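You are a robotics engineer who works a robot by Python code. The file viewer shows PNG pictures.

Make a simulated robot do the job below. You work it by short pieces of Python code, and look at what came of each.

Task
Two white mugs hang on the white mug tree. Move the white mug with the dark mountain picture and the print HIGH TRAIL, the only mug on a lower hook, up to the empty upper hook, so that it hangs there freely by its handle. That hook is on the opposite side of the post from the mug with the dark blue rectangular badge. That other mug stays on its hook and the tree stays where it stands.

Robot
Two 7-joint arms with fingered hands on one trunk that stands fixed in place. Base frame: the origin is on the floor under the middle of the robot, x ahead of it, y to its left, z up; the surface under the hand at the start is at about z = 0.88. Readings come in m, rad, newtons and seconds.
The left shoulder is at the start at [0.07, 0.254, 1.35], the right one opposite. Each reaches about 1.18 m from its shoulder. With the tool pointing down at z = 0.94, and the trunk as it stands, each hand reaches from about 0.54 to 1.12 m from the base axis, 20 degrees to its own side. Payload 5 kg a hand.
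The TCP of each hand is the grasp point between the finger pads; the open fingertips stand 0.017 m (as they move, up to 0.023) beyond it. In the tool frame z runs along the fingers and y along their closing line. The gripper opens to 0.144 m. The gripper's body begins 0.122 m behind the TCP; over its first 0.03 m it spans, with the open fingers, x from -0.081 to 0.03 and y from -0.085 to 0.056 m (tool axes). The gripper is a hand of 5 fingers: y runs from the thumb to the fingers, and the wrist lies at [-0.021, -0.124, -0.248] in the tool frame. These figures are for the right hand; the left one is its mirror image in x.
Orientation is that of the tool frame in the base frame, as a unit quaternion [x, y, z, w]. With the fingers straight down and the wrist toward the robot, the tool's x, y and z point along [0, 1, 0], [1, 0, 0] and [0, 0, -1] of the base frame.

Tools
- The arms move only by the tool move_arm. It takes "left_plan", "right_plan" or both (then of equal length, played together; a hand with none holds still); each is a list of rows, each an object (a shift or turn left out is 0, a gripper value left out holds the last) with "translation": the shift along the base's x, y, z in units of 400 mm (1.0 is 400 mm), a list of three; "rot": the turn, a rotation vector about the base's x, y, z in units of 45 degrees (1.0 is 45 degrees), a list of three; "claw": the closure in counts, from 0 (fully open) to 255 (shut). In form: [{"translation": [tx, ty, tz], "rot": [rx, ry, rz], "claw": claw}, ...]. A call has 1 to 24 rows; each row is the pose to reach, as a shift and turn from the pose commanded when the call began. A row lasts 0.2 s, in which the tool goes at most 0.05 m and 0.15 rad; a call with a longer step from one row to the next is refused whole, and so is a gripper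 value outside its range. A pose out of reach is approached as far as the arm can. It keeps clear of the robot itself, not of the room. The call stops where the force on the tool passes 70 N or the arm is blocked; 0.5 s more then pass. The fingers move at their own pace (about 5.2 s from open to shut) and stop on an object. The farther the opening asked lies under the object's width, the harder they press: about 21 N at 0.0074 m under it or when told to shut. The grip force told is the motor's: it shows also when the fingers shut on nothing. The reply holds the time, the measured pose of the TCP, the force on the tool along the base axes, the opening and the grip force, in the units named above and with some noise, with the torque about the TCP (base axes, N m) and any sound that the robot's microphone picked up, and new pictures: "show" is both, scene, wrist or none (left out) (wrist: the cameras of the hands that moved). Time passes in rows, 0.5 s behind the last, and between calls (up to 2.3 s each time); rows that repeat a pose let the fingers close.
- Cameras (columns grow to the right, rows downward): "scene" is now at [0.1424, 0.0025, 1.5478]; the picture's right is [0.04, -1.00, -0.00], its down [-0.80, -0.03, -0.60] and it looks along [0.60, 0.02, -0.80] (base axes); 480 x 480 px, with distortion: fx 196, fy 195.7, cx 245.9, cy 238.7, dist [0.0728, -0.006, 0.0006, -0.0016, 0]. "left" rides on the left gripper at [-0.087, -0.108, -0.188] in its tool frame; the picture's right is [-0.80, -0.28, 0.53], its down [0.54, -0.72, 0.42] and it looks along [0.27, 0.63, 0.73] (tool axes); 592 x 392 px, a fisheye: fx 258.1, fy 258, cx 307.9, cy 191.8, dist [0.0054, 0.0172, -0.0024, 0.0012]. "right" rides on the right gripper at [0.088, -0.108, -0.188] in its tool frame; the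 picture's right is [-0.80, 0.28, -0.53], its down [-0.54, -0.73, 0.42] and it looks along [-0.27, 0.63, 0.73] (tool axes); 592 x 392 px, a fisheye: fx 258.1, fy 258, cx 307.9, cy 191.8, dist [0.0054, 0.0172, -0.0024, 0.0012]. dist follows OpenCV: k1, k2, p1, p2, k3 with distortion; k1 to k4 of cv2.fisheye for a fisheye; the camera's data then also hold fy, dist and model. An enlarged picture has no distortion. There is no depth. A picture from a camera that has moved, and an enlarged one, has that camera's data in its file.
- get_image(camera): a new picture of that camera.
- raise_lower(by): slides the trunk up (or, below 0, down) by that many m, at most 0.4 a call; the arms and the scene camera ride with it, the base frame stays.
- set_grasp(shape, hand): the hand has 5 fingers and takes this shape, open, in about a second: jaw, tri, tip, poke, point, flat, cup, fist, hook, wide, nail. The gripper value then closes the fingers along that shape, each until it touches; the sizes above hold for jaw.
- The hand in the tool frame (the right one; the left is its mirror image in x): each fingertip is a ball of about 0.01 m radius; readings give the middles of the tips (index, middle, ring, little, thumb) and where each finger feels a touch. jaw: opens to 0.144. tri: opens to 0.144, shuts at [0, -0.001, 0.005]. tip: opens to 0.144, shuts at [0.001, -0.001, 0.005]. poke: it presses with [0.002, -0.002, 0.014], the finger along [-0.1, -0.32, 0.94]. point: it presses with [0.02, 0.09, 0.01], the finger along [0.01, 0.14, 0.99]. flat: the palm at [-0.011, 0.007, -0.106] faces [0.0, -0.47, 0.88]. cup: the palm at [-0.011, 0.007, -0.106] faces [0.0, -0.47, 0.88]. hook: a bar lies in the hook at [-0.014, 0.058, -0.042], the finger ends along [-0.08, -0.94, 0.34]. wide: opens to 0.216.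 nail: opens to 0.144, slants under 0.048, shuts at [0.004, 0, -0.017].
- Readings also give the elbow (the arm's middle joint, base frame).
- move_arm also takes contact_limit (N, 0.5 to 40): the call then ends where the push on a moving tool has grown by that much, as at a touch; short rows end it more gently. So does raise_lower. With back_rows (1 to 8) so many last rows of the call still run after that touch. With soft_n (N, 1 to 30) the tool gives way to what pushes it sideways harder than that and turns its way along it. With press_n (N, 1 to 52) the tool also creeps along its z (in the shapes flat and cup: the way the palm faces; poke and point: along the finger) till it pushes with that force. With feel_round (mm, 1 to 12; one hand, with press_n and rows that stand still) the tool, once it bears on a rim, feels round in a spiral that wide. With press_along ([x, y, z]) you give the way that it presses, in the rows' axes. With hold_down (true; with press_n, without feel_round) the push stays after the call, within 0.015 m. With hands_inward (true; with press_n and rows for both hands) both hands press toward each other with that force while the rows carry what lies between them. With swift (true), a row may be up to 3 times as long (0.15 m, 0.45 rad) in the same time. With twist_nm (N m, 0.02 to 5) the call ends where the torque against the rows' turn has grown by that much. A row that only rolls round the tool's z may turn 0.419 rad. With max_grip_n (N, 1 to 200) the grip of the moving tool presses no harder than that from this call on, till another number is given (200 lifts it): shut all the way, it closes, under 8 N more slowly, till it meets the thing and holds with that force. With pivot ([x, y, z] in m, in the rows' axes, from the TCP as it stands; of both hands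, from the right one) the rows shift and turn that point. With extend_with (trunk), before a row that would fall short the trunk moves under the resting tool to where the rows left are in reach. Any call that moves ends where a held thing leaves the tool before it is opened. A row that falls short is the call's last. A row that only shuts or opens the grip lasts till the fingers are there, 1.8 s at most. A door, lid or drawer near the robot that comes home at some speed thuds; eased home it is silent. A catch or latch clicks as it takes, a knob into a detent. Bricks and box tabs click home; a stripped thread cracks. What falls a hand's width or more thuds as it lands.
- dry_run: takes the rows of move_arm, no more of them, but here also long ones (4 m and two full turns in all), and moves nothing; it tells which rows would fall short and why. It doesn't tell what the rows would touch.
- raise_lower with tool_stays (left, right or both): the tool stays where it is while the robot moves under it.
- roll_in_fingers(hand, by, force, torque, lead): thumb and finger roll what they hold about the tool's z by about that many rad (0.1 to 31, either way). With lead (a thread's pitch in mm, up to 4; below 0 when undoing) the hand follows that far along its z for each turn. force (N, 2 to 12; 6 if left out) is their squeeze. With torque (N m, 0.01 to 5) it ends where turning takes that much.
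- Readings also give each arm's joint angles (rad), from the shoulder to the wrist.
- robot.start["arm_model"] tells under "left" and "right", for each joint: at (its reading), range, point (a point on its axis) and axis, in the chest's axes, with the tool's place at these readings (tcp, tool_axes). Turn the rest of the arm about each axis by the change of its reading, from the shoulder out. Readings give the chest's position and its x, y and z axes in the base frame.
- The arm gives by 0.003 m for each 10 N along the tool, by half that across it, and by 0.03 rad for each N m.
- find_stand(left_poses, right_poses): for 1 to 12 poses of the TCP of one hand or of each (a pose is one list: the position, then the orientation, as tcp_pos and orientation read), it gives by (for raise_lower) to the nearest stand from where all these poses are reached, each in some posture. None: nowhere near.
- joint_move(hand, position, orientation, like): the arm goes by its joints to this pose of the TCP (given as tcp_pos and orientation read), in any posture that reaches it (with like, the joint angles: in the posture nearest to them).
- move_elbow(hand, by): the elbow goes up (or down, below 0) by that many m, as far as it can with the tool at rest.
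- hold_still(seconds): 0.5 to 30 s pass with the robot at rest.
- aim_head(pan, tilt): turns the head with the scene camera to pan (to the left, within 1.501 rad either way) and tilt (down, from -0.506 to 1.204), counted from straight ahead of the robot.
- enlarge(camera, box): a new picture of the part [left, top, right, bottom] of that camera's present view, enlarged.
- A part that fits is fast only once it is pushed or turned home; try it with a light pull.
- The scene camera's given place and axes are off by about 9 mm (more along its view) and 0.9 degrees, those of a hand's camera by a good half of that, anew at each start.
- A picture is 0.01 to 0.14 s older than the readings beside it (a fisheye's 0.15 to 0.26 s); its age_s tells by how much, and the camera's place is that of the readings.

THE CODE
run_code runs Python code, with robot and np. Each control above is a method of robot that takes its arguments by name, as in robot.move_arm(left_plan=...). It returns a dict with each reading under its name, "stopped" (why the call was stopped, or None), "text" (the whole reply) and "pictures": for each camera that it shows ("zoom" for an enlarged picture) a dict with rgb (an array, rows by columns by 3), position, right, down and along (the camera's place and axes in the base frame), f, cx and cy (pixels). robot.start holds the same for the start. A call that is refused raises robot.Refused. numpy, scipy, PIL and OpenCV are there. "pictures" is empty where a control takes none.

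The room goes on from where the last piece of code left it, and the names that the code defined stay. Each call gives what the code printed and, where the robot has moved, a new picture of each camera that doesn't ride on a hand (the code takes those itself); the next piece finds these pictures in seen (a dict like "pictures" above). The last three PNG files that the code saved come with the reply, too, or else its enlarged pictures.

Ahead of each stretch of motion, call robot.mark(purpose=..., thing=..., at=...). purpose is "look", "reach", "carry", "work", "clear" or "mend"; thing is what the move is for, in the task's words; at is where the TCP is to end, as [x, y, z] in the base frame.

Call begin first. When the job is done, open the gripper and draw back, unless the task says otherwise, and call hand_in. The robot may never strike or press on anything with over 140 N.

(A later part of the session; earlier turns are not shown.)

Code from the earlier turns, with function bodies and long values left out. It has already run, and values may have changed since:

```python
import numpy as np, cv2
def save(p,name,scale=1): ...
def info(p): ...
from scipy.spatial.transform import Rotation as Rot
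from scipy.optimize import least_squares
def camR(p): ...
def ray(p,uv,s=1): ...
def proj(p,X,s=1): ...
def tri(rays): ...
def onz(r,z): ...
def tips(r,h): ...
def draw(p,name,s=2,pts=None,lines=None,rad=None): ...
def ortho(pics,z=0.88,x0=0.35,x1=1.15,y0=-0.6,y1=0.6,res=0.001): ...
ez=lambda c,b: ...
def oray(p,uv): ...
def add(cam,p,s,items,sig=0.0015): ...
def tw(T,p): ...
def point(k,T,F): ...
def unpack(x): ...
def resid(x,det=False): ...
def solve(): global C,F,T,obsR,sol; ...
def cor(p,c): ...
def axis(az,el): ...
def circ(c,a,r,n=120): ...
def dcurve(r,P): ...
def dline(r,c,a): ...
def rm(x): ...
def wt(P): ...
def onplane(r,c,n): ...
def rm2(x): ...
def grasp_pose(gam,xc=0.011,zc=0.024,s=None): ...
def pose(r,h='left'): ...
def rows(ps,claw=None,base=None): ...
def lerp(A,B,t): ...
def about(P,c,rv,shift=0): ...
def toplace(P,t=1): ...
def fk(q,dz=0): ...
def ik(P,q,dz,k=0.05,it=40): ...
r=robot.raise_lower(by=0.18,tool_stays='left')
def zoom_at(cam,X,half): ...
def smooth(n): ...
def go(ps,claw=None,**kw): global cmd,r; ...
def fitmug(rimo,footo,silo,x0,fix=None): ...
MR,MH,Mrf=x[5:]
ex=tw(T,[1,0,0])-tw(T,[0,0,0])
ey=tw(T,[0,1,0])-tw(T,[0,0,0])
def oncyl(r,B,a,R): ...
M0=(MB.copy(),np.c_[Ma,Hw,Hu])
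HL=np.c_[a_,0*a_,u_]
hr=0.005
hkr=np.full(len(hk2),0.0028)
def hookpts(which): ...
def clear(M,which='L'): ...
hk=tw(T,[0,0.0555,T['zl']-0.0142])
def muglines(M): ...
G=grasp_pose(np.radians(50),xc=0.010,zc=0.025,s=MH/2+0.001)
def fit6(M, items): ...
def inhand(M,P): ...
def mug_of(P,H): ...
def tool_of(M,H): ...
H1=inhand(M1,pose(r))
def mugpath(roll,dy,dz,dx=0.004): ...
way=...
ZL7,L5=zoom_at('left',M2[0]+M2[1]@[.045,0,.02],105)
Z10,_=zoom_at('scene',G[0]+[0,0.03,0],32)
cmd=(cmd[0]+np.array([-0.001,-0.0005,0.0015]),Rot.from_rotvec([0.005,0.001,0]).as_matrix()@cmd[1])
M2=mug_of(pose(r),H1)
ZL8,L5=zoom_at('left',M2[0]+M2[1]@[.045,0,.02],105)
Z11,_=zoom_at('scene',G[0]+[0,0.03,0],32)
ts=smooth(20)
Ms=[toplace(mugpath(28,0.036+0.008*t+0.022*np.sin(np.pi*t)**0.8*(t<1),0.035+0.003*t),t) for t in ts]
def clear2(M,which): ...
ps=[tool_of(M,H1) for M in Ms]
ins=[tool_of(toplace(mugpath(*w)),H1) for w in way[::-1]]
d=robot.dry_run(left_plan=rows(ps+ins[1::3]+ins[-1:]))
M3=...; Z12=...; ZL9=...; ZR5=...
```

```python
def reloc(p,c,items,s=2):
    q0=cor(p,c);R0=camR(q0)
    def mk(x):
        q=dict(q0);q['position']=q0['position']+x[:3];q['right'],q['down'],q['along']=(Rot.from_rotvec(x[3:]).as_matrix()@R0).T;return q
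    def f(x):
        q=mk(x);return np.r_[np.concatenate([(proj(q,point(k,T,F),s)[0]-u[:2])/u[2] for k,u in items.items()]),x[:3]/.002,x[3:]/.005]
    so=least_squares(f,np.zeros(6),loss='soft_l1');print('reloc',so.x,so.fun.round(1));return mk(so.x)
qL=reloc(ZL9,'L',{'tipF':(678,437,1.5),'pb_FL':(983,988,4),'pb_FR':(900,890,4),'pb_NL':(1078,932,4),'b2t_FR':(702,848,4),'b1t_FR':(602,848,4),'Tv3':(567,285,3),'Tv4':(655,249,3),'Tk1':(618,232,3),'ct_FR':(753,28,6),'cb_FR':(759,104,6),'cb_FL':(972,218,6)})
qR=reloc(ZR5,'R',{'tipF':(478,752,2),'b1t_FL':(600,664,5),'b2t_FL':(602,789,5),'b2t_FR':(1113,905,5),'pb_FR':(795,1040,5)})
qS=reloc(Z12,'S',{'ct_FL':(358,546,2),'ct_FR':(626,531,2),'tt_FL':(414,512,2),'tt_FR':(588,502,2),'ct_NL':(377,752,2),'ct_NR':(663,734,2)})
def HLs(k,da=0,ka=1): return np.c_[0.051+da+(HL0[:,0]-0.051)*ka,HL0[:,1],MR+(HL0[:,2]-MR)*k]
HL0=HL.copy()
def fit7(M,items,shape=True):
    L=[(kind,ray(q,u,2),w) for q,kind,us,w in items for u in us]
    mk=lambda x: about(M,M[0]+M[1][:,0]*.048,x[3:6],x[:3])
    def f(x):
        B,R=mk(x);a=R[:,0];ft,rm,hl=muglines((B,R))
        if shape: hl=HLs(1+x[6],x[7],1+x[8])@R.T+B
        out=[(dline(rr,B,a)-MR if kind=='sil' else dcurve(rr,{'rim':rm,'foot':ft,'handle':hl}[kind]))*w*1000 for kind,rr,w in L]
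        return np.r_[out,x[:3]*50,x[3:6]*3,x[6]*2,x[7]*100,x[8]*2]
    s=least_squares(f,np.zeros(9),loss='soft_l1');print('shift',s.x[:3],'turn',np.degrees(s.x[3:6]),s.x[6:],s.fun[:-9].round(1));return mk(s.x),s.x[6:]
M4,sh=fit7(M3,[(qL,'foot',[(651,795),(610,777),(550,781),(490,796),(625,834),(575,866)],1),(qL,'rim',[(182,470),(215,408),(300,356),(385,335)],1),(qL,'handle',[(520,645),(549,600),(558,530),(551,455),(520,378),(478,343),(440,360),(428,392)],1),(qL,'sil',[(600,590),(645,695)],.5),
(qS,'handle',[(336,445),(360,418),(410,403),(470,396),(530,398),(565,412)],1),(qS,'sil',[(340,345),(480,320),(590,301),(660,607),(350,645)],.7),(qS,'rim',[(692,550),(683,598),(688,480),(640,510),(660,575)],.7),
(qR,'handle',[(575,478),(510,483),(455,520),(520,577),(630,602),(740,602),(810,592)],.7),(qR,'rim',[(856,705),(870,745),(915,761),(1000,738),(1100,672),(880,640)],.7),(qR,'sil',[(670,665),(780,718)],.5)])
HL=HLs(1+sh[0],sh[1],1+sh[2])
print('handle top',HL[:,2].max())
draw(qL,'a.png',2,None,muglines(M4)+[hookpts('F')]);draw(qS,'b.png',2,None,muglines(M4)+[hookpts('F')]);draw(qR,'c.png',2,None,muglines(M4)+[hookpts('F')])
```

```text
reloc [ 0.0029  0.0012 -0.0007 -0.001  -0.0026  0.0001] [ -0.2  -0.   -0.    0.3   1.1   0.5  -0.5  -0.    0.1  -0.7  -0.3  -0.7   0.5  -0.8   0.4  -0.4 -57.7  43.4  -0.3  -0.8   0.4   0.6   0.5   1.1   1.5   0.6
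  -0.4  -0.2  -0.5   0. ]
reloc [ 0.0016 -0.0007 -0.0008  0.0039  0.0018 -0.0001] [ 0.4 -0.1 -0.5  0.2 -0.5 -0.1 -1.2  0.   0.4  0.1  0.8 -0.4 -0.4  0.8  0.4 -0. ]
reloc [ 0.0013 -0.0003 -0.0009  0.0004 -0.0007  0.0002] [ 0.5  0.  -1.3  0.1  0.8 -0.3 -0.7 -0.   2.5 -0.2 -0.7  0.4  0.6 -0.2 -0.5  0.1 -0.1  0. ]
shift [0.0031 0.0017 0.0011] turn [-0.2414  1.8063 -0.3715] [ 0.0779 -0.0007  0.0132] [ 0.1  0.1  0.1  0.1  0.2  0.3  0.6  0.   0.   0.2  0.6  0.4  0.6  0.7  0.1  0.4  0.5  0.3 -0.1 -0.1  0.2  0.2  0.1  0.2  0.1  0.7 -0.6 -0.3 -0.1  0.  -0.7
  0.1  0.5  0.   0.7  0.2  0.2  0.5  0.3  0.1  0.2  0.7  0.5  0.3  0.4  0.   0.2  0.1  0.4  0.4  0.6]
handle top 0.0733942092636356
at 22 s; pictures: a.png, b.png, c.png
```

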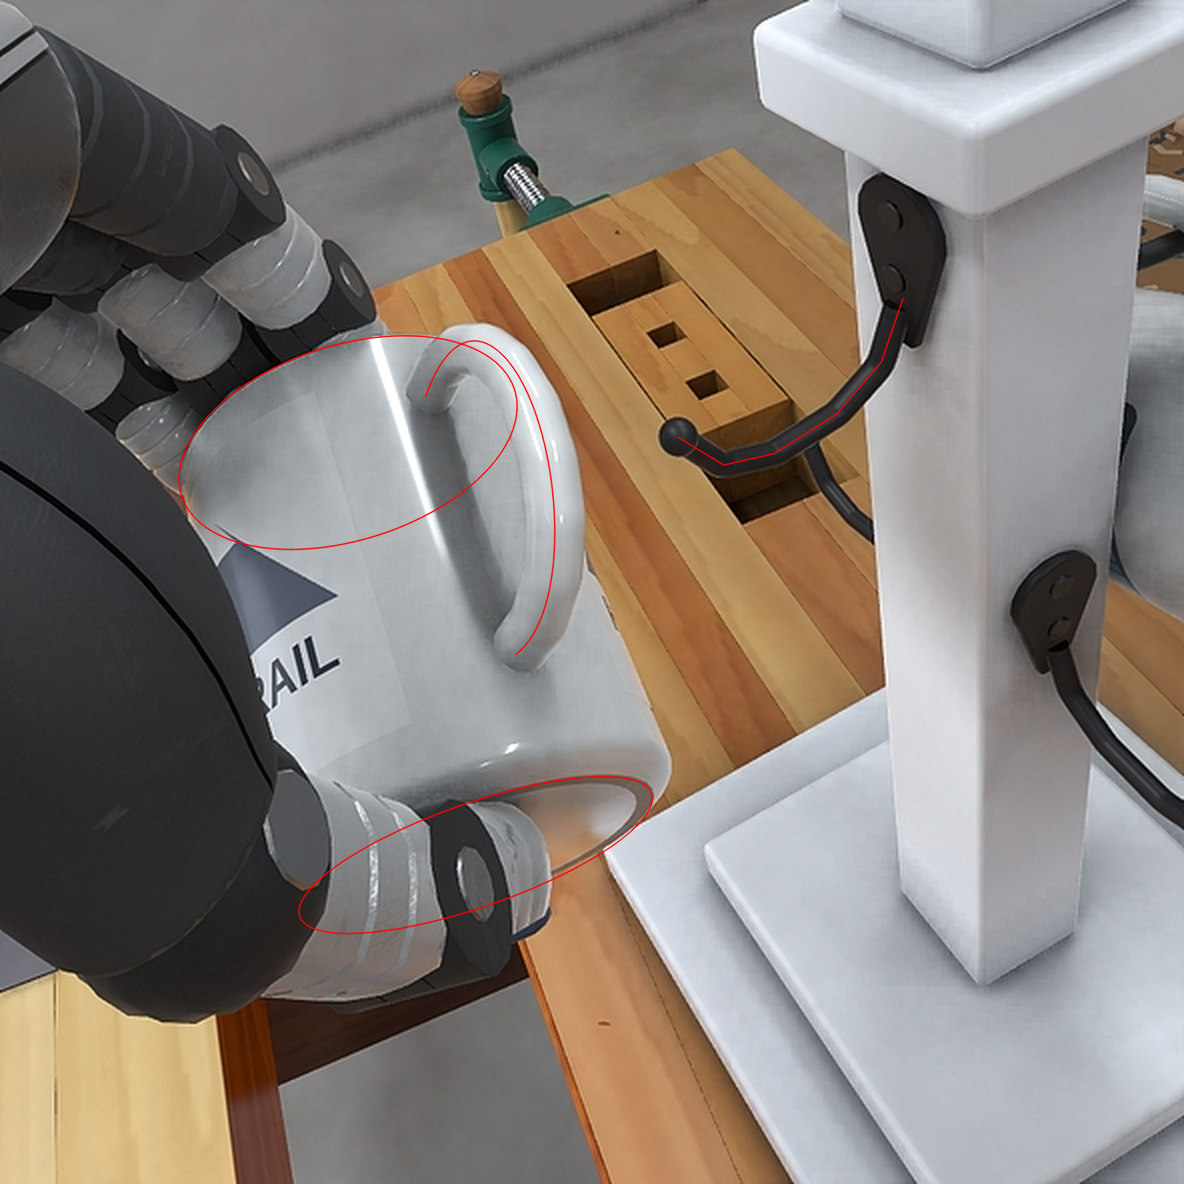

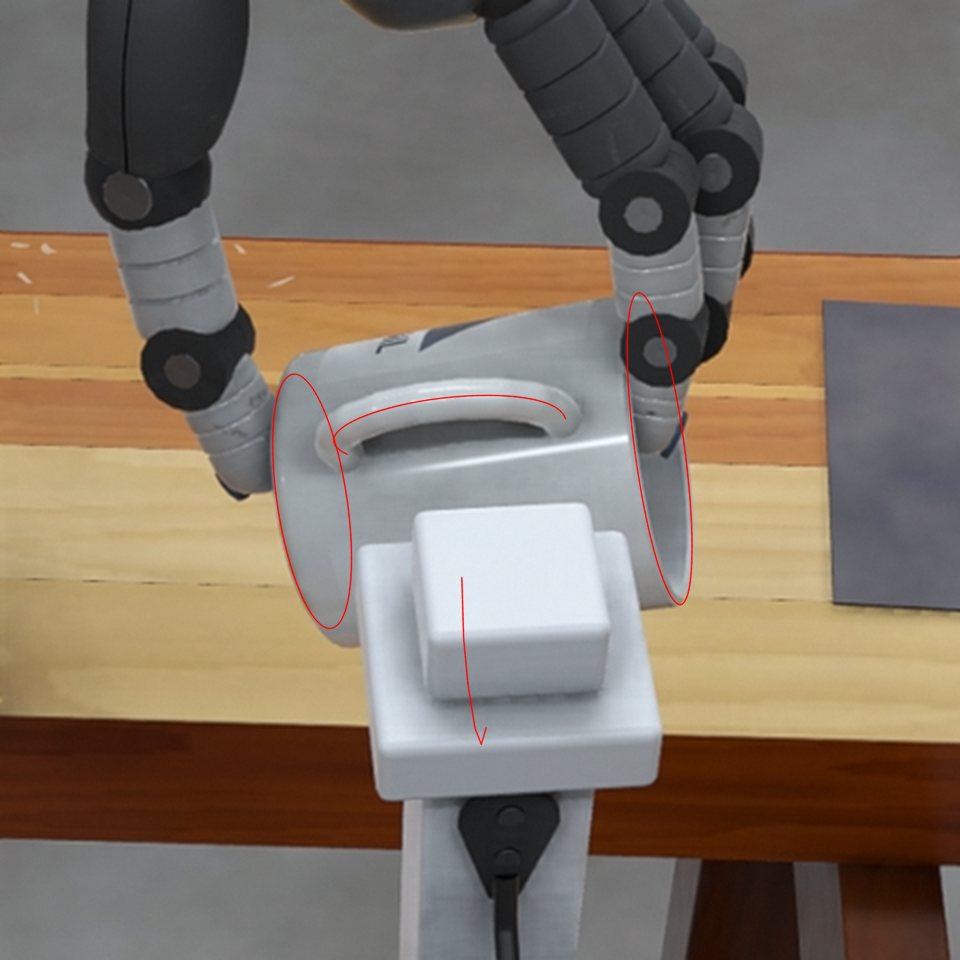

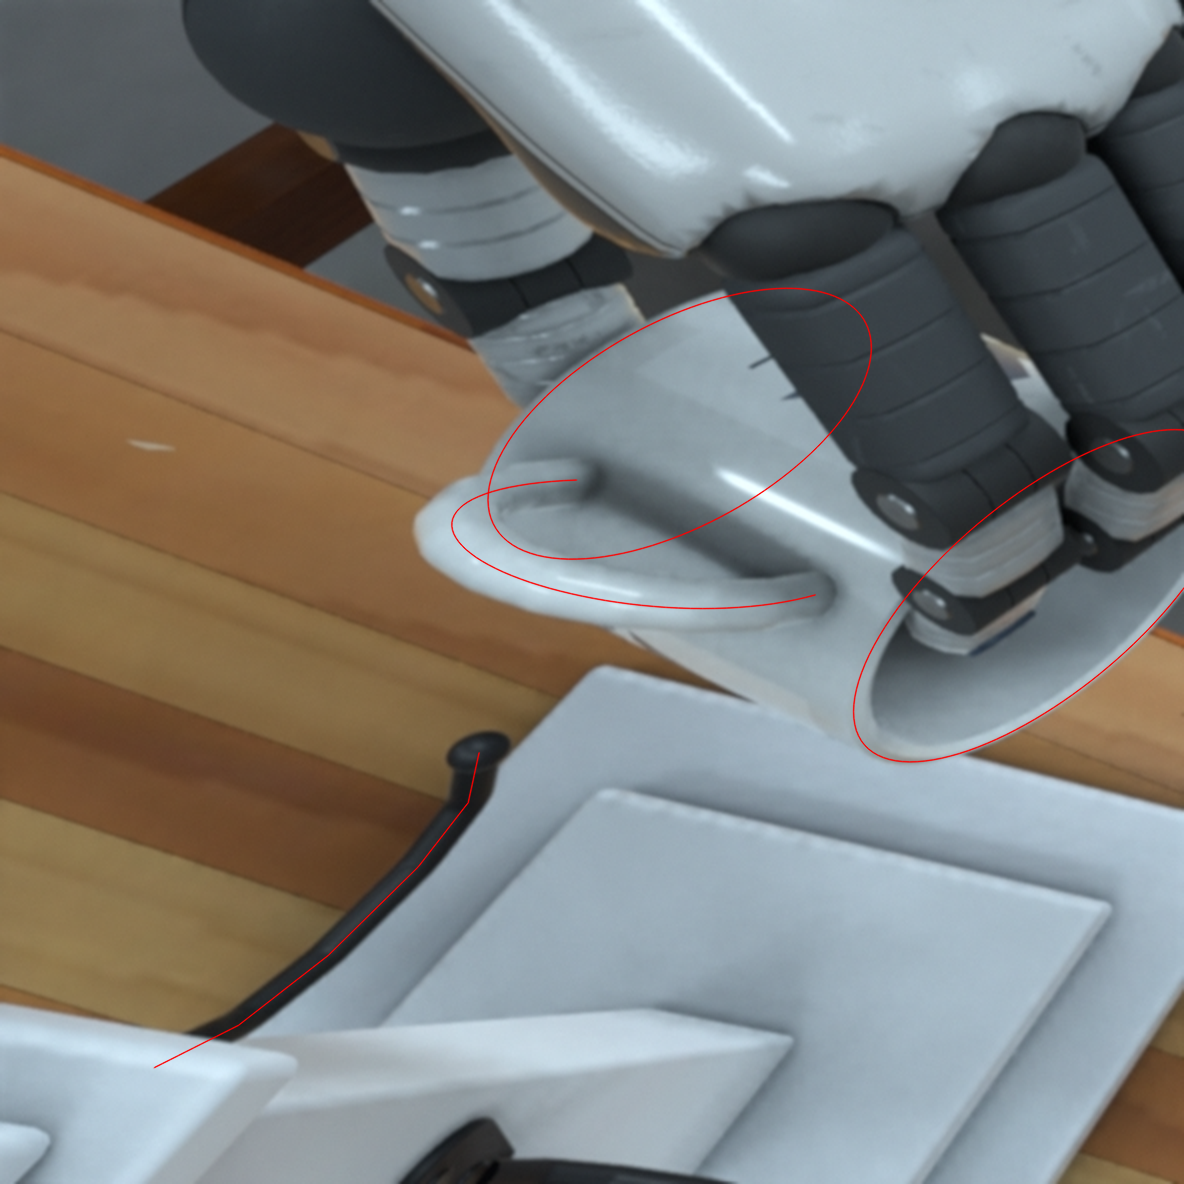

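```python
H2=inhand(M4,cmd)
wayin=[(28,0.036,0.0345),(28,0.029,0.032),(28,0.023,0.0295),(28,0.018,0.027),(27,0.013,0.023),(25,0.009,0.019),(21,0.005,0.0145),(15,0.002,0.011),(10,0.001,0.008,0.002)]
Ms=[toplace(mugpath(*w)) for w in wayin]
print([np.round(clear(M,'F'),4) for M in Ms])
ps=[tool_of(M,H2) for M in Ms]
robot.mark(purpose='carry',thing='white HIGH TRAIL mug',at=[float(v) for v in ps[-1][0]])
r8=go(ps,contact_limit=4)
M5=mug_of(cmd,H2)
ZL10,L7=zoom_at('left',M5[0]+M5[1]@[.045,-0.01,.04],105);draw(cor(ZL10,'L'),'a.png',2,None,muglines(M5)+[hookpts('F')])
Z13,_=zoom_at('scene',M5[0]+M5[1]@[.045,0,.04],32);draw(cor(Z13,'S'),'b.png',2,None,muglines(M5)+[hookpts('F')])
ZR6,_=zoom_at('right',M5[0]+M5[1]@[.045,0,.03],30);draw(cor(ZR6,'R'),'c.png',2,None,muglines(M5)+[hookpts('F')])
```

```text
[array([0.0214, 0.018 ]), array([0.0165, 0.0141]), array([0.013 , 0.0115]), array([0.0109, 0.0088]), array([0.009 , 0.0071]), array([0.0084, 0.0069]), array([0.009 , 0.0082]), array([0.0101, 0.0104]), array([0.009 , 0.0119])]
time: 24.9
left_tcp_pos: [0.6424, -0.0125, 1.135]
left_orientation: [0.937, -0.034, -0.317, 0.144]
left_wrist_force: [-0.6, -0.5, -2.8]
left_wrist_torque: [0.04, -0.02, 0.02]
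left_finger_gap: 0.079
left_grip_force: 20.9
left_shape: jaw
left_fingertips: [[-0.0085, 0.0542, 0.0065], [0.0152, 0.0468, 0.0036], [0.0399, 0.0599, -0.0004], [0.0609, 0.0518, -0.0173], [0.0007, -0.0504, 0.0037]]
left_touch: [[-0.011, 0.0518, -0.0066], -, [0.0395, 0.0521, 0.0014], -, [-0.001, -0.043, 0.0041]]
left_joint angles: [0.754, 0.23, -0.588, 1.237, 1.707, -1.733, -0.705]
left_elbow: [0.4079, 0.341, 1.216]
left joints allow a turn about the tool's z of: [0.873, -3.84]
chest position: [0.0098, -0.0008, 1.5304]
stopped None err [-0.0005 -0.0001 -0.0004] [ 0.0024 -0.0001 -0.0007]
at 25 s; pictures: scene, a.png, b.png, c.png
```

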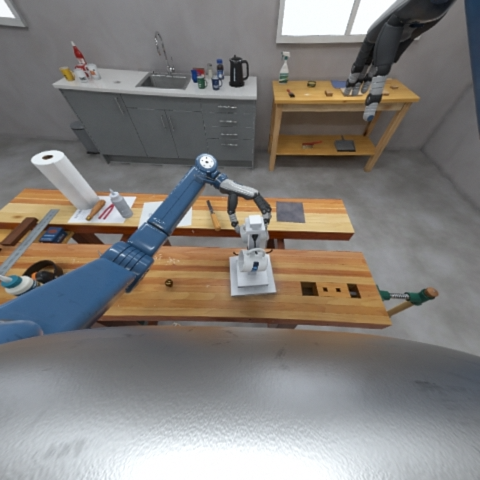

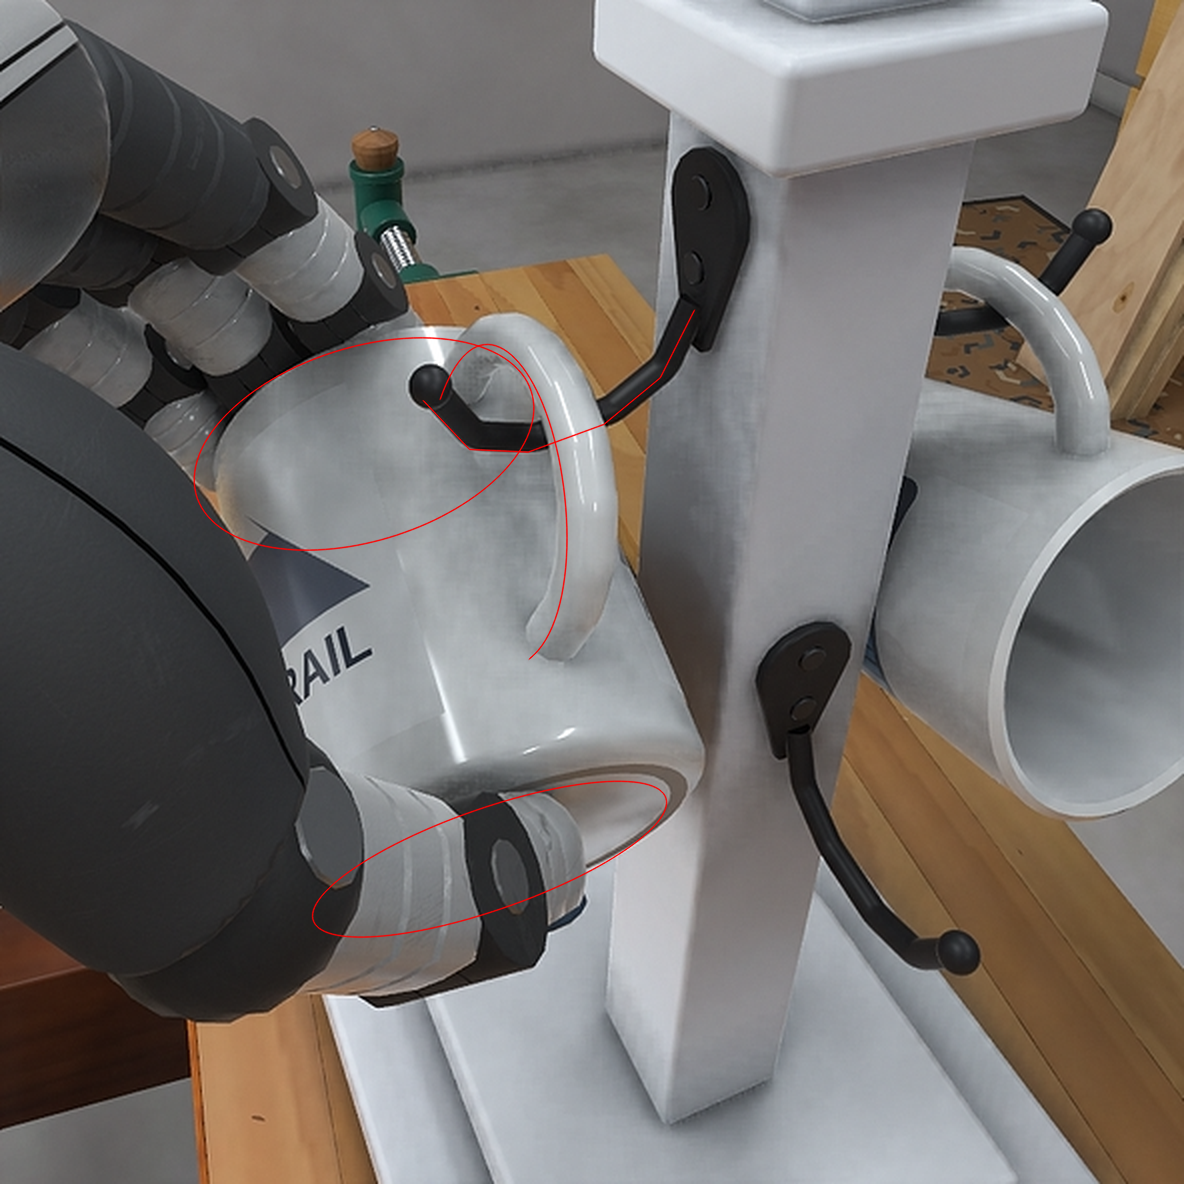

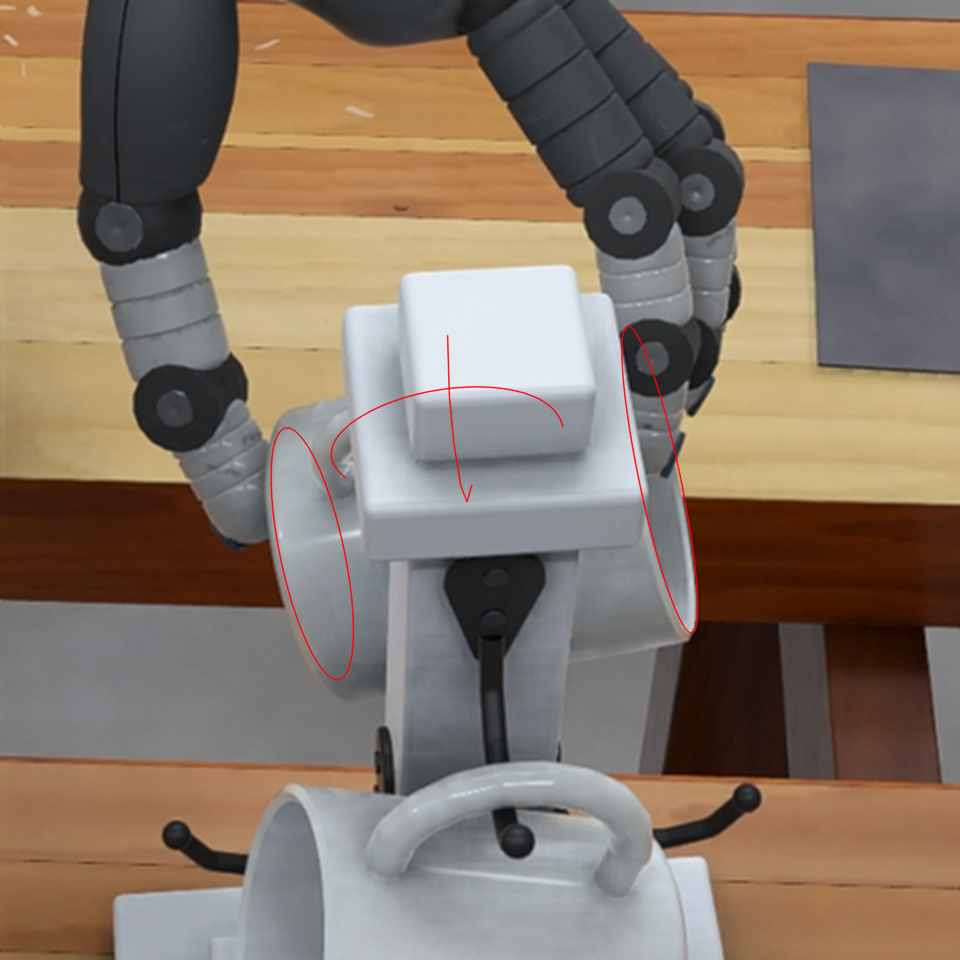

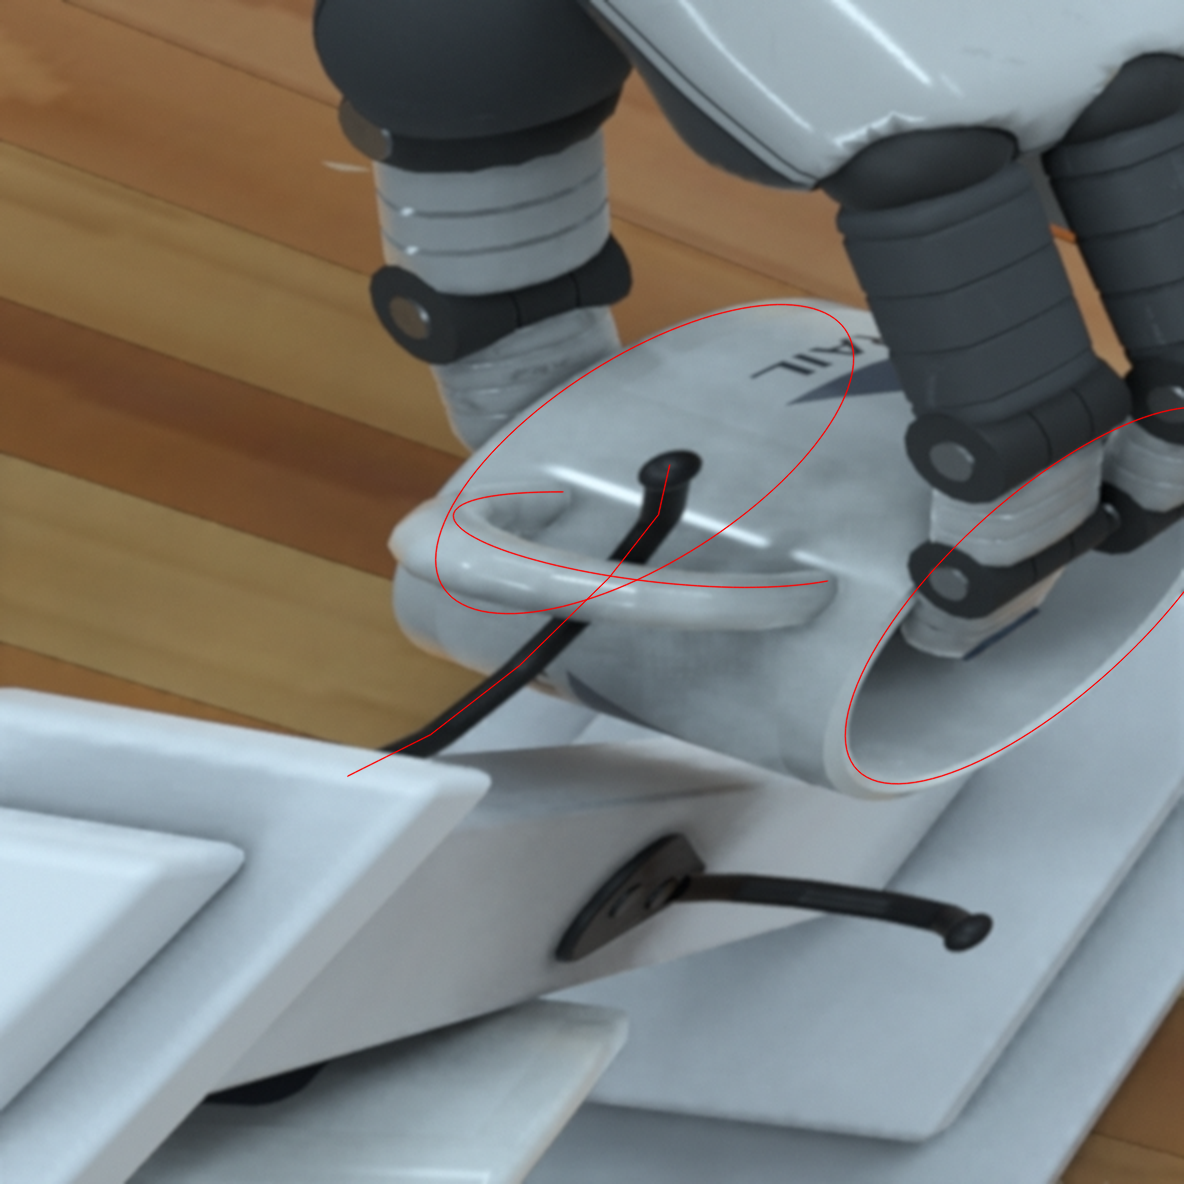

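```python
dlt=ex*0.0025   # the mug is that much nearer the post than the model
for dz in (0,-.001,-.002,-.003): print(dz,clear(toplace(mugpath(1.5,0,dz,0)),'F'))
wd=[(7,0.0007,0.005,0.0013),(4,0.0003,0.002,0.0006),(2,0,0.0,0),(1.5,0,-0.0012,0),(1.5,0,-0.0022,0),(1.5,0,-0.003,0)]
ps=[tool_of(toplace(mugpath(*w)),H2) for w in wd];ps=[(p+dlt,R) for p,R in ps]
robot.mark(purpose='carry',thing='white HIGH TRAIL mug',at=[float(v) for v in ps[-1][0]])
r9=go(ps,contact_limit=2.5)
M5=mug_of(cmd,H2)
ZL11,L7=zoom_at('left',M5[0]+M5[1]@[.045,-0.01,.04],80);save(ZL11,'a.png',2)
ZR7,_=zoom_at('right',M5[0]+M5[1]@[.045,0,.03],30);save(ZR7,'c.png',2)
```

```text
0 (np.float64(0.002070327852659342), np.float64(0.017875773456795935))
-0.001 (np.float64(0.0011167504556766636), np.float64(0.0188149111196754))
-0.002 (np.float64(0.00017455362127770987), np.float64(0.019754250423124908))
-0.003 (np.float64(-0.0007551651966017986), np.float64(0.0206937825323758))
time: 26.9
left_tcp_pos: [0.6381, -0.0115, 1.1229]
left_orientation: [0.91, -0.027, -0.384, 0.158]
left_wrist_force: [-0.3, 0.0, -2.5]
left_wrist_torque: [0.06, -0.06, 0.01]
left_finger_gap: 0.079
left_grip_force: 20.9
left_shape: jaw
left_fingertips: [[-0.0084, 0.0541, 0.0054], [0.0152, 0.0468, 0.0036], [0.0398, 0.0604, -0.0003], [0.0609, 0.0518, -0.0173], [0.0007, -0.0504, 0.0037]]
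left_touch: [[-0.0115, 0.0521, -0.0079], -, [0.0393, 0.0534, 0.0007], -, [-0.0008, -0.0432, 0.0039]]
left_joint angles: [0.77, 0.223, -0.632, 1.119, 1.808, -1.745, -0.695]
left_elbow: [0.4113, 0.3363, 1.2181]
left joints allow a turn about the tool's z of: [0.524, -3.491]
chest position: [0.0096, -0.0009, 1.5301]
stopped in row 6 (left hand): the force on the tool changed by as much as was asked; the commanded pose now lies on the row's line, as far along as the tool got
stopped stopped in row 6 (left hand): the force on the tool changed by as much as was asked; the commanded pose now lies on the row's line, as far along as the tool got err [-0.0002 -0.0006  0.0009] [-0.0056 -0.0018  0.0005]
at 27 s; pictures: scene, a.png, c.png
```

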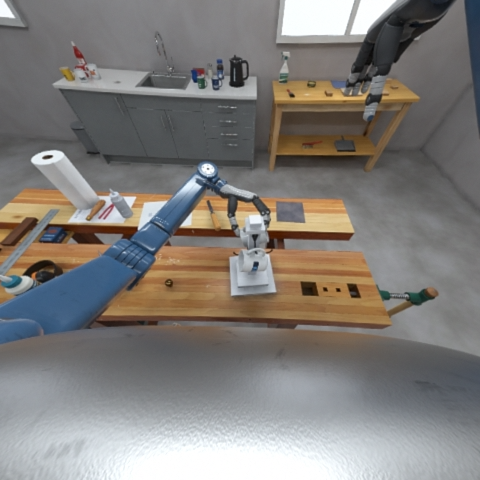

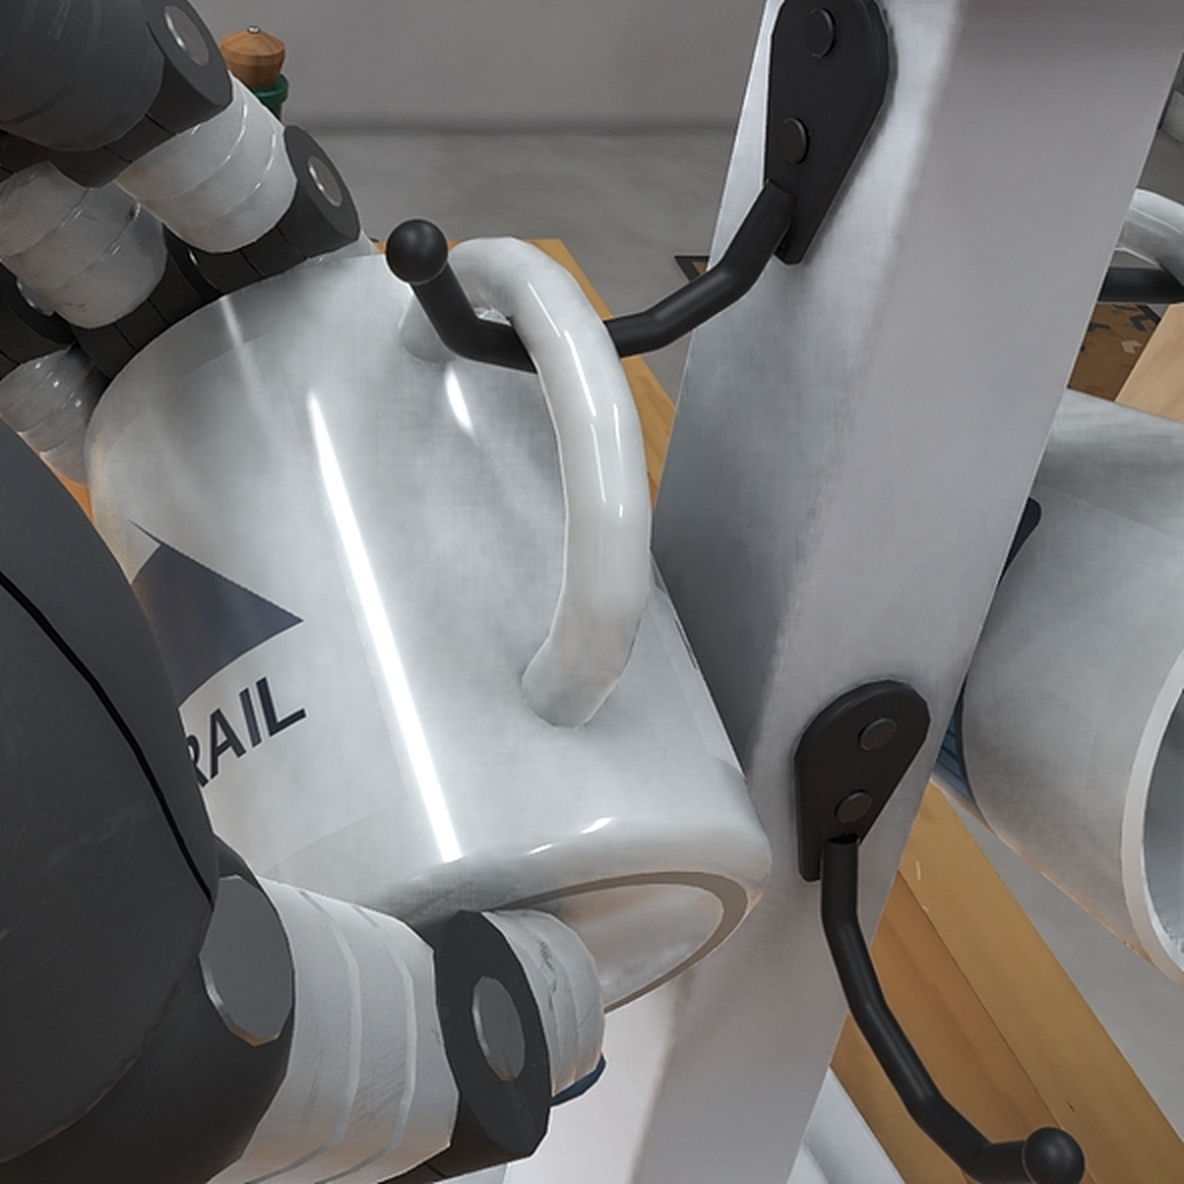

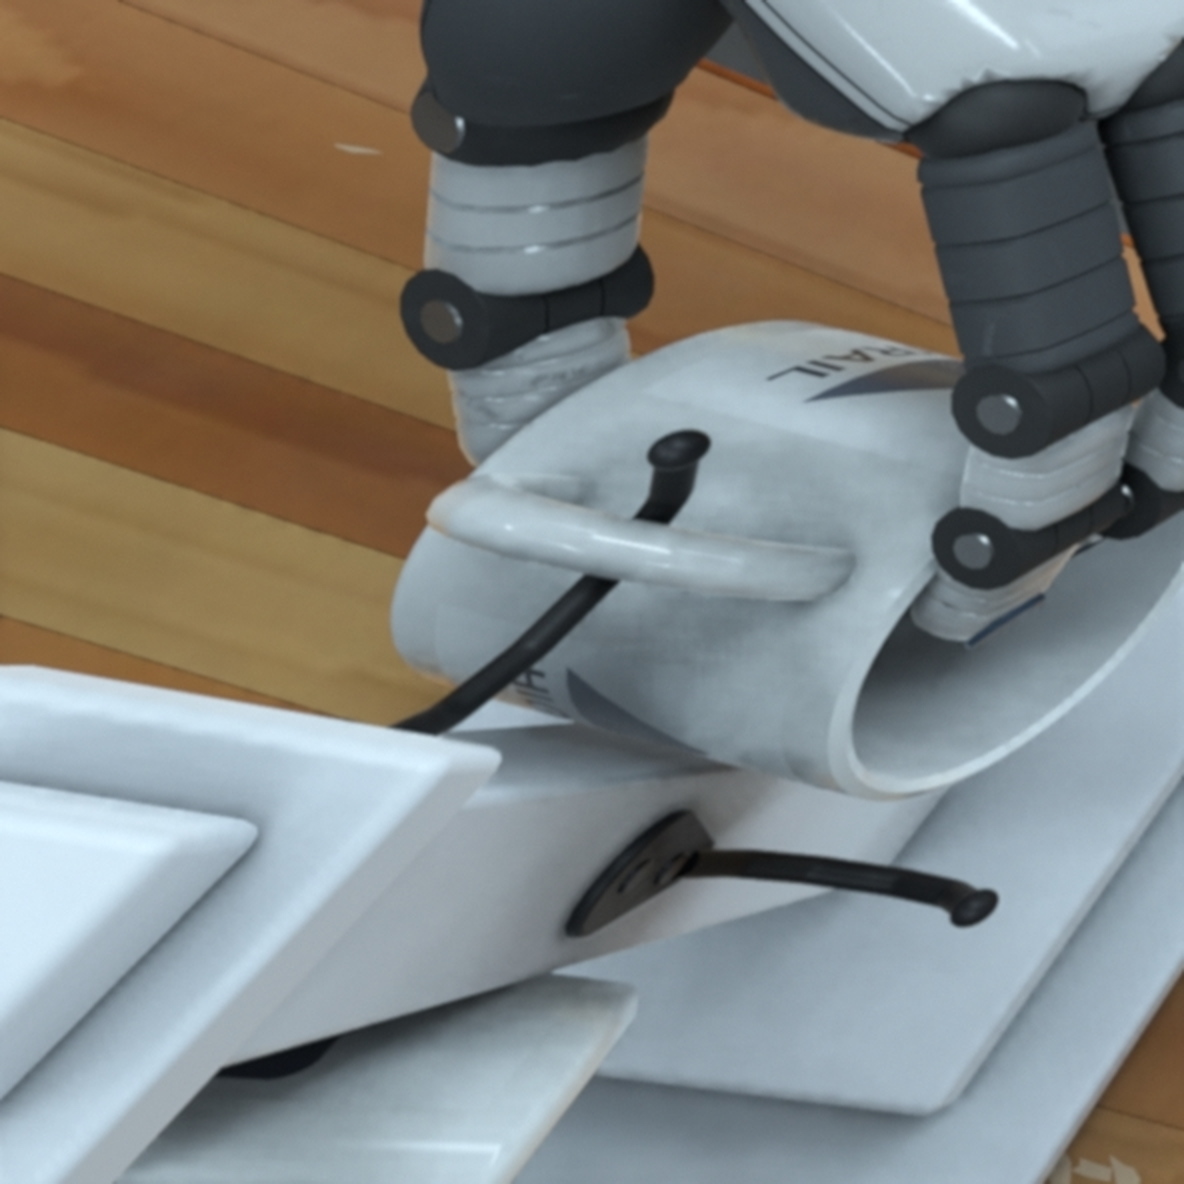

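```python
robot.mark(purpose='clear',thing='white HIGH TRAIL mug',at=[float(v) for v in cmd[0]])
r10=go([cmd],claw=25)
ZL12,L8=zoom_at('left',M5[0]+M5[1]@[.045,-0.01,.04],105);save(ZL12,'a.png',2)
ZR8,_=zoom_at('right',M5[0]+M5[1]@[.045,0,.03],35);save(ZR8,'c.png',2)
p0,R0_=cmd;zt=R0_[:,2]
c1=p0-zt*0.09;c2=c1+np.array([0.0,0.13,0.05])
ret=[((1-t)**2*p0+2*t*(1-t)*c1+t*t*c2,R0_) for t in smooth(12)]
print([np.round(R0_.T@(p-p0),3) for p,_ in ret])
print(robot.dry_run(left_plan=rows(ret))['text'])
```

```text
time: 29.0
left_tcp_pos: [0.6378, -0.0111, 1.1228]
left_orientation: [0.908, -0.025, -0.387, 0.158]
left_wrist_force: [-0.4, -0.2, 0.4]
left_mean force: [-0.15, -0.08, -0.43]
left_wrist_torque: [0.04, 0.01, 0.01]
left_finger_gap: 0.1311
left_grip_force: 0.0
left_shape: jaw
left_fingertips: [[-0.0087, 0.0764, 0.0051], [0.0152, 0.0755, 0.0065], [0.039, 0.0812, 0.0013], [0.0602, 0.0712, -0.0221], [-0.0004, -0.0764, 0.0033]]
left_joint angles: [0.771, 0.222, -0.632, 1.112, 1.812, -1.749, -0.691]
left_elbow: [0.412, 0.3364, 1.2195]
left joints allow a turn about the tool's z of: [0.524, -3.491]
chest position: [0.0109, -0.0014, 1.5298]
stopped None err [-0.0003  0.0004 -0.0001] [0.0011 0.0076 0.0026]
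[array([-0.   , -0.   , -0.004]), array([-0.   , -0.001, -0.013]), array([-0.001, -0.003, -0.028]), array([-0.004, -0.007, -0.045]), array([-0.008, -0.015, -0.065]), array([-0.014, -0.027, -0.084]), array([-0.022, -0.042, -0.104]), array([-0.031, -0.059, -0.121]), array([-0.04 , -0.077, -0.136]), array([-0.049, -0.093, -0.147]), array([-0.054, -0.104, -0.155]), array([-0.057, -0.108, -0.157])]
every row is in reach
left fingertips at the last pose, as now bent (base frame): [[0.697, 0.07, 1.258], [0.714, 0.068, 1.241], [0.735, 0.059, 1.23], [0.765, 0.07, 1.227], [0.694, 0.214, 1.207]]
at 29 s; pictures: scene, a.png, c.png
```

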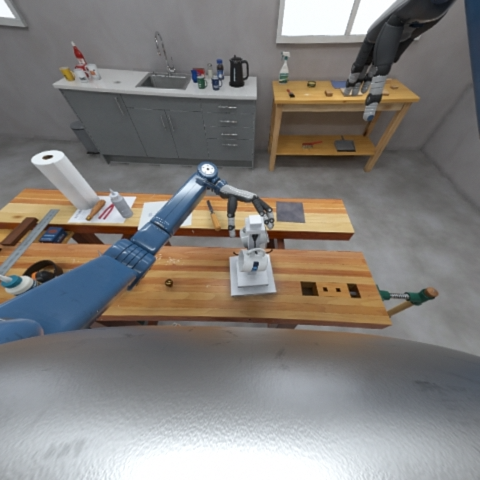

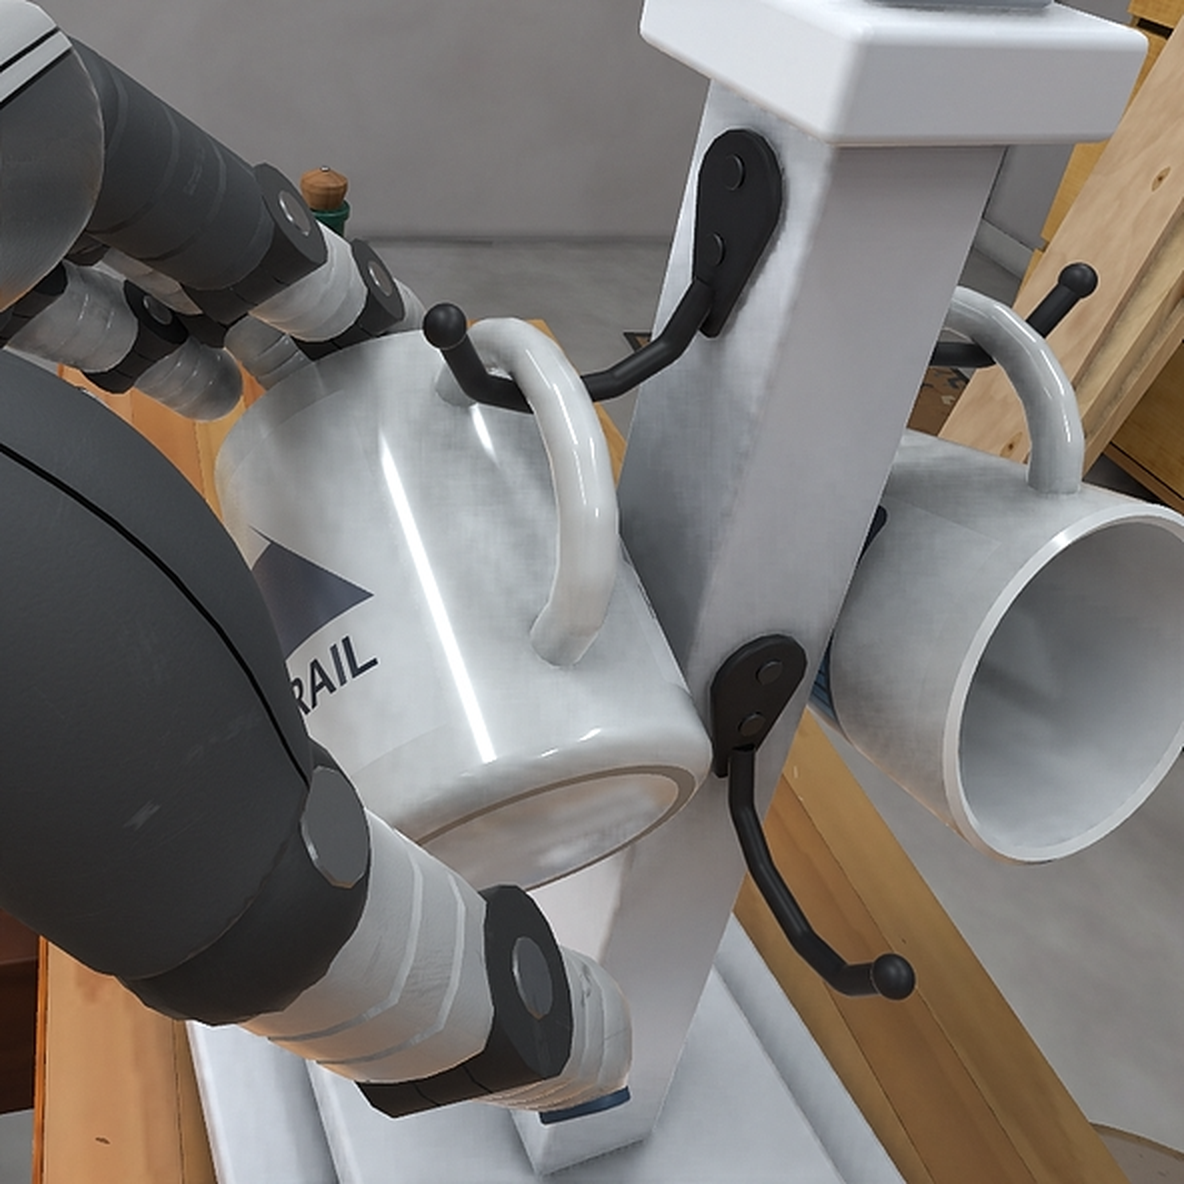

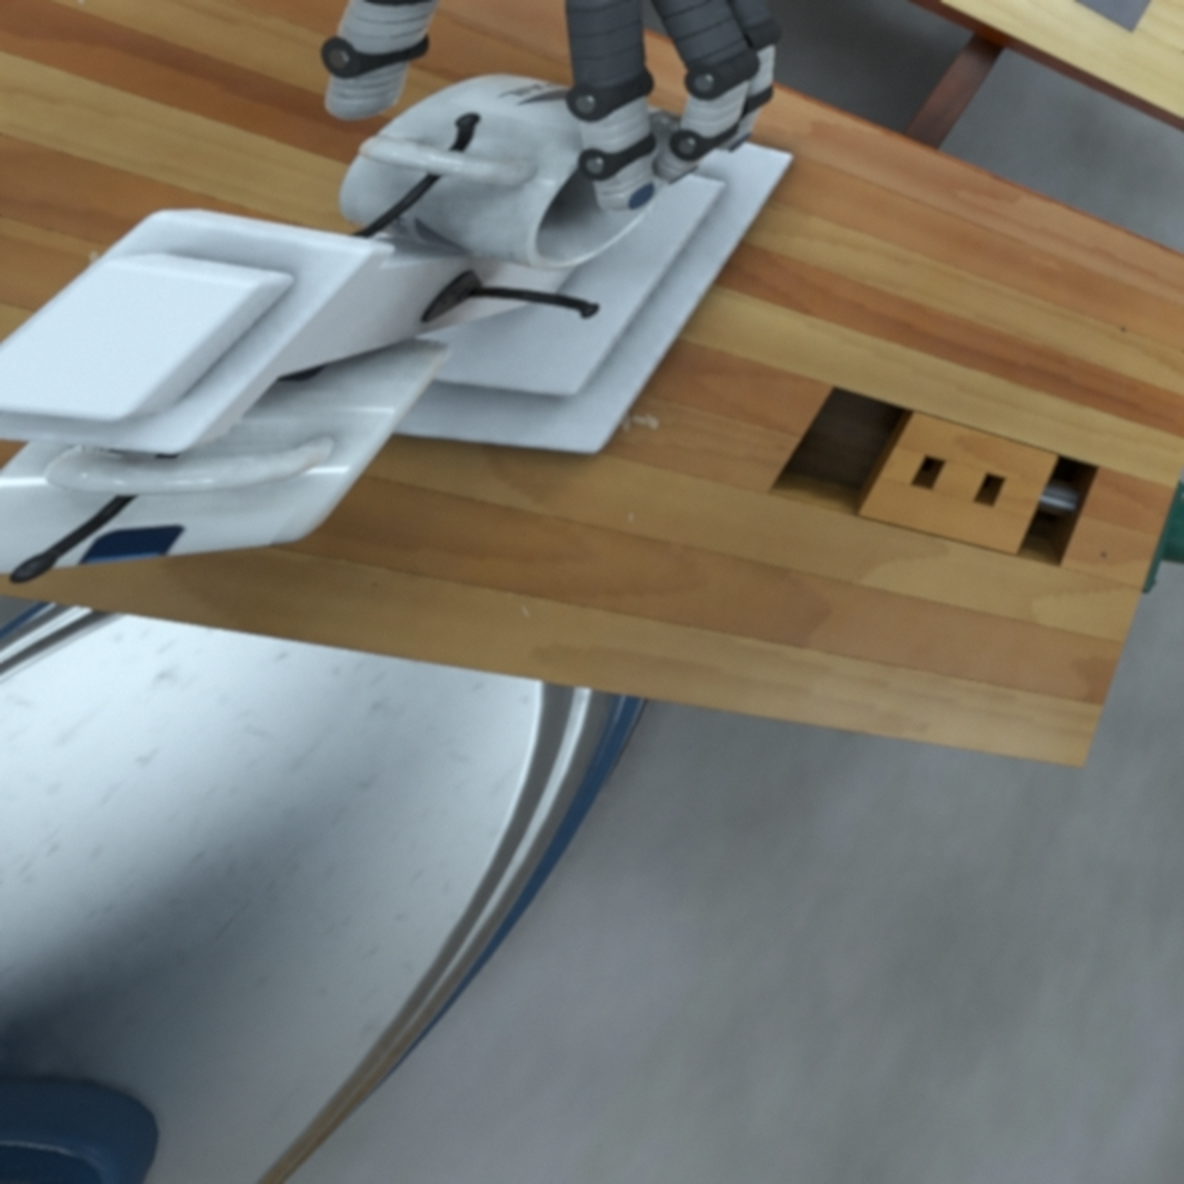

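```python
robot.mark(purpose='clear',thing='white HIGH TRAIL mug',at=[float(v) for v in ret[-1][0]])
r11=go(ret,claw=0)
ZL13,L9=zoom_at('left',tw(T,[0.02,0,1.12]),75);save(ZL13,'a.png',1.5)
Z14,_=zoom_at('scene',tw(T,[0,0,1.08]),48)
sq=lambda n:np.array([point(n+'_'+c,T,F) for c in ('NL','NR','FR','FL','NL')])
draw(cor(Z14,'S'),'b.png',2,np.array([point('tip'+c,T,F) for c in 'NLR']),[sq('b1t'),sq('tt')])
ZR9,_=zoom_at('right',tw(T,[0.055,0,1.13]),28);save(ZR9,'c.png',1.5)
```

```text
time: 32.3
left_tcp_pos: [0.7018, 0.1436, 1.232]
left_orientation: [0.908, -0.025, -0.387, 0.158]
left_wrist_force: [-0.4, 0.1, -0.1]
left_wrist_torque: [0.04, 0.0, 0.0]
left_finger_gap: 0.143
left_grip_force: 0.1
left_shape: jaw
left_fingertips: [[-0.0093, 0.0789, 0.0064], [0.0149, 0.0828, 0.0056], [0.0393, 0.0839, 0.0001], [0.0603, 0.0795, -0.0268], [0.0006, -0.0832, 0.0028]]
left_joint angles: [1.012, 0.424, -0.756, 0.972, 2.086, -1.887, -0.737]
left_elbow: [0.4555, 0.4238, 1.3177]
left joints allow a turn about the tool's z of: [0.349, -3.316]
chest position: [0.0094, -0.0011, 1.529]
stopped None err [0.0001 0.0011 0.0001] [0.0011 0.0076 0.0026]
at 32 s; pictures: scene, a.png, b.png, c.png
```

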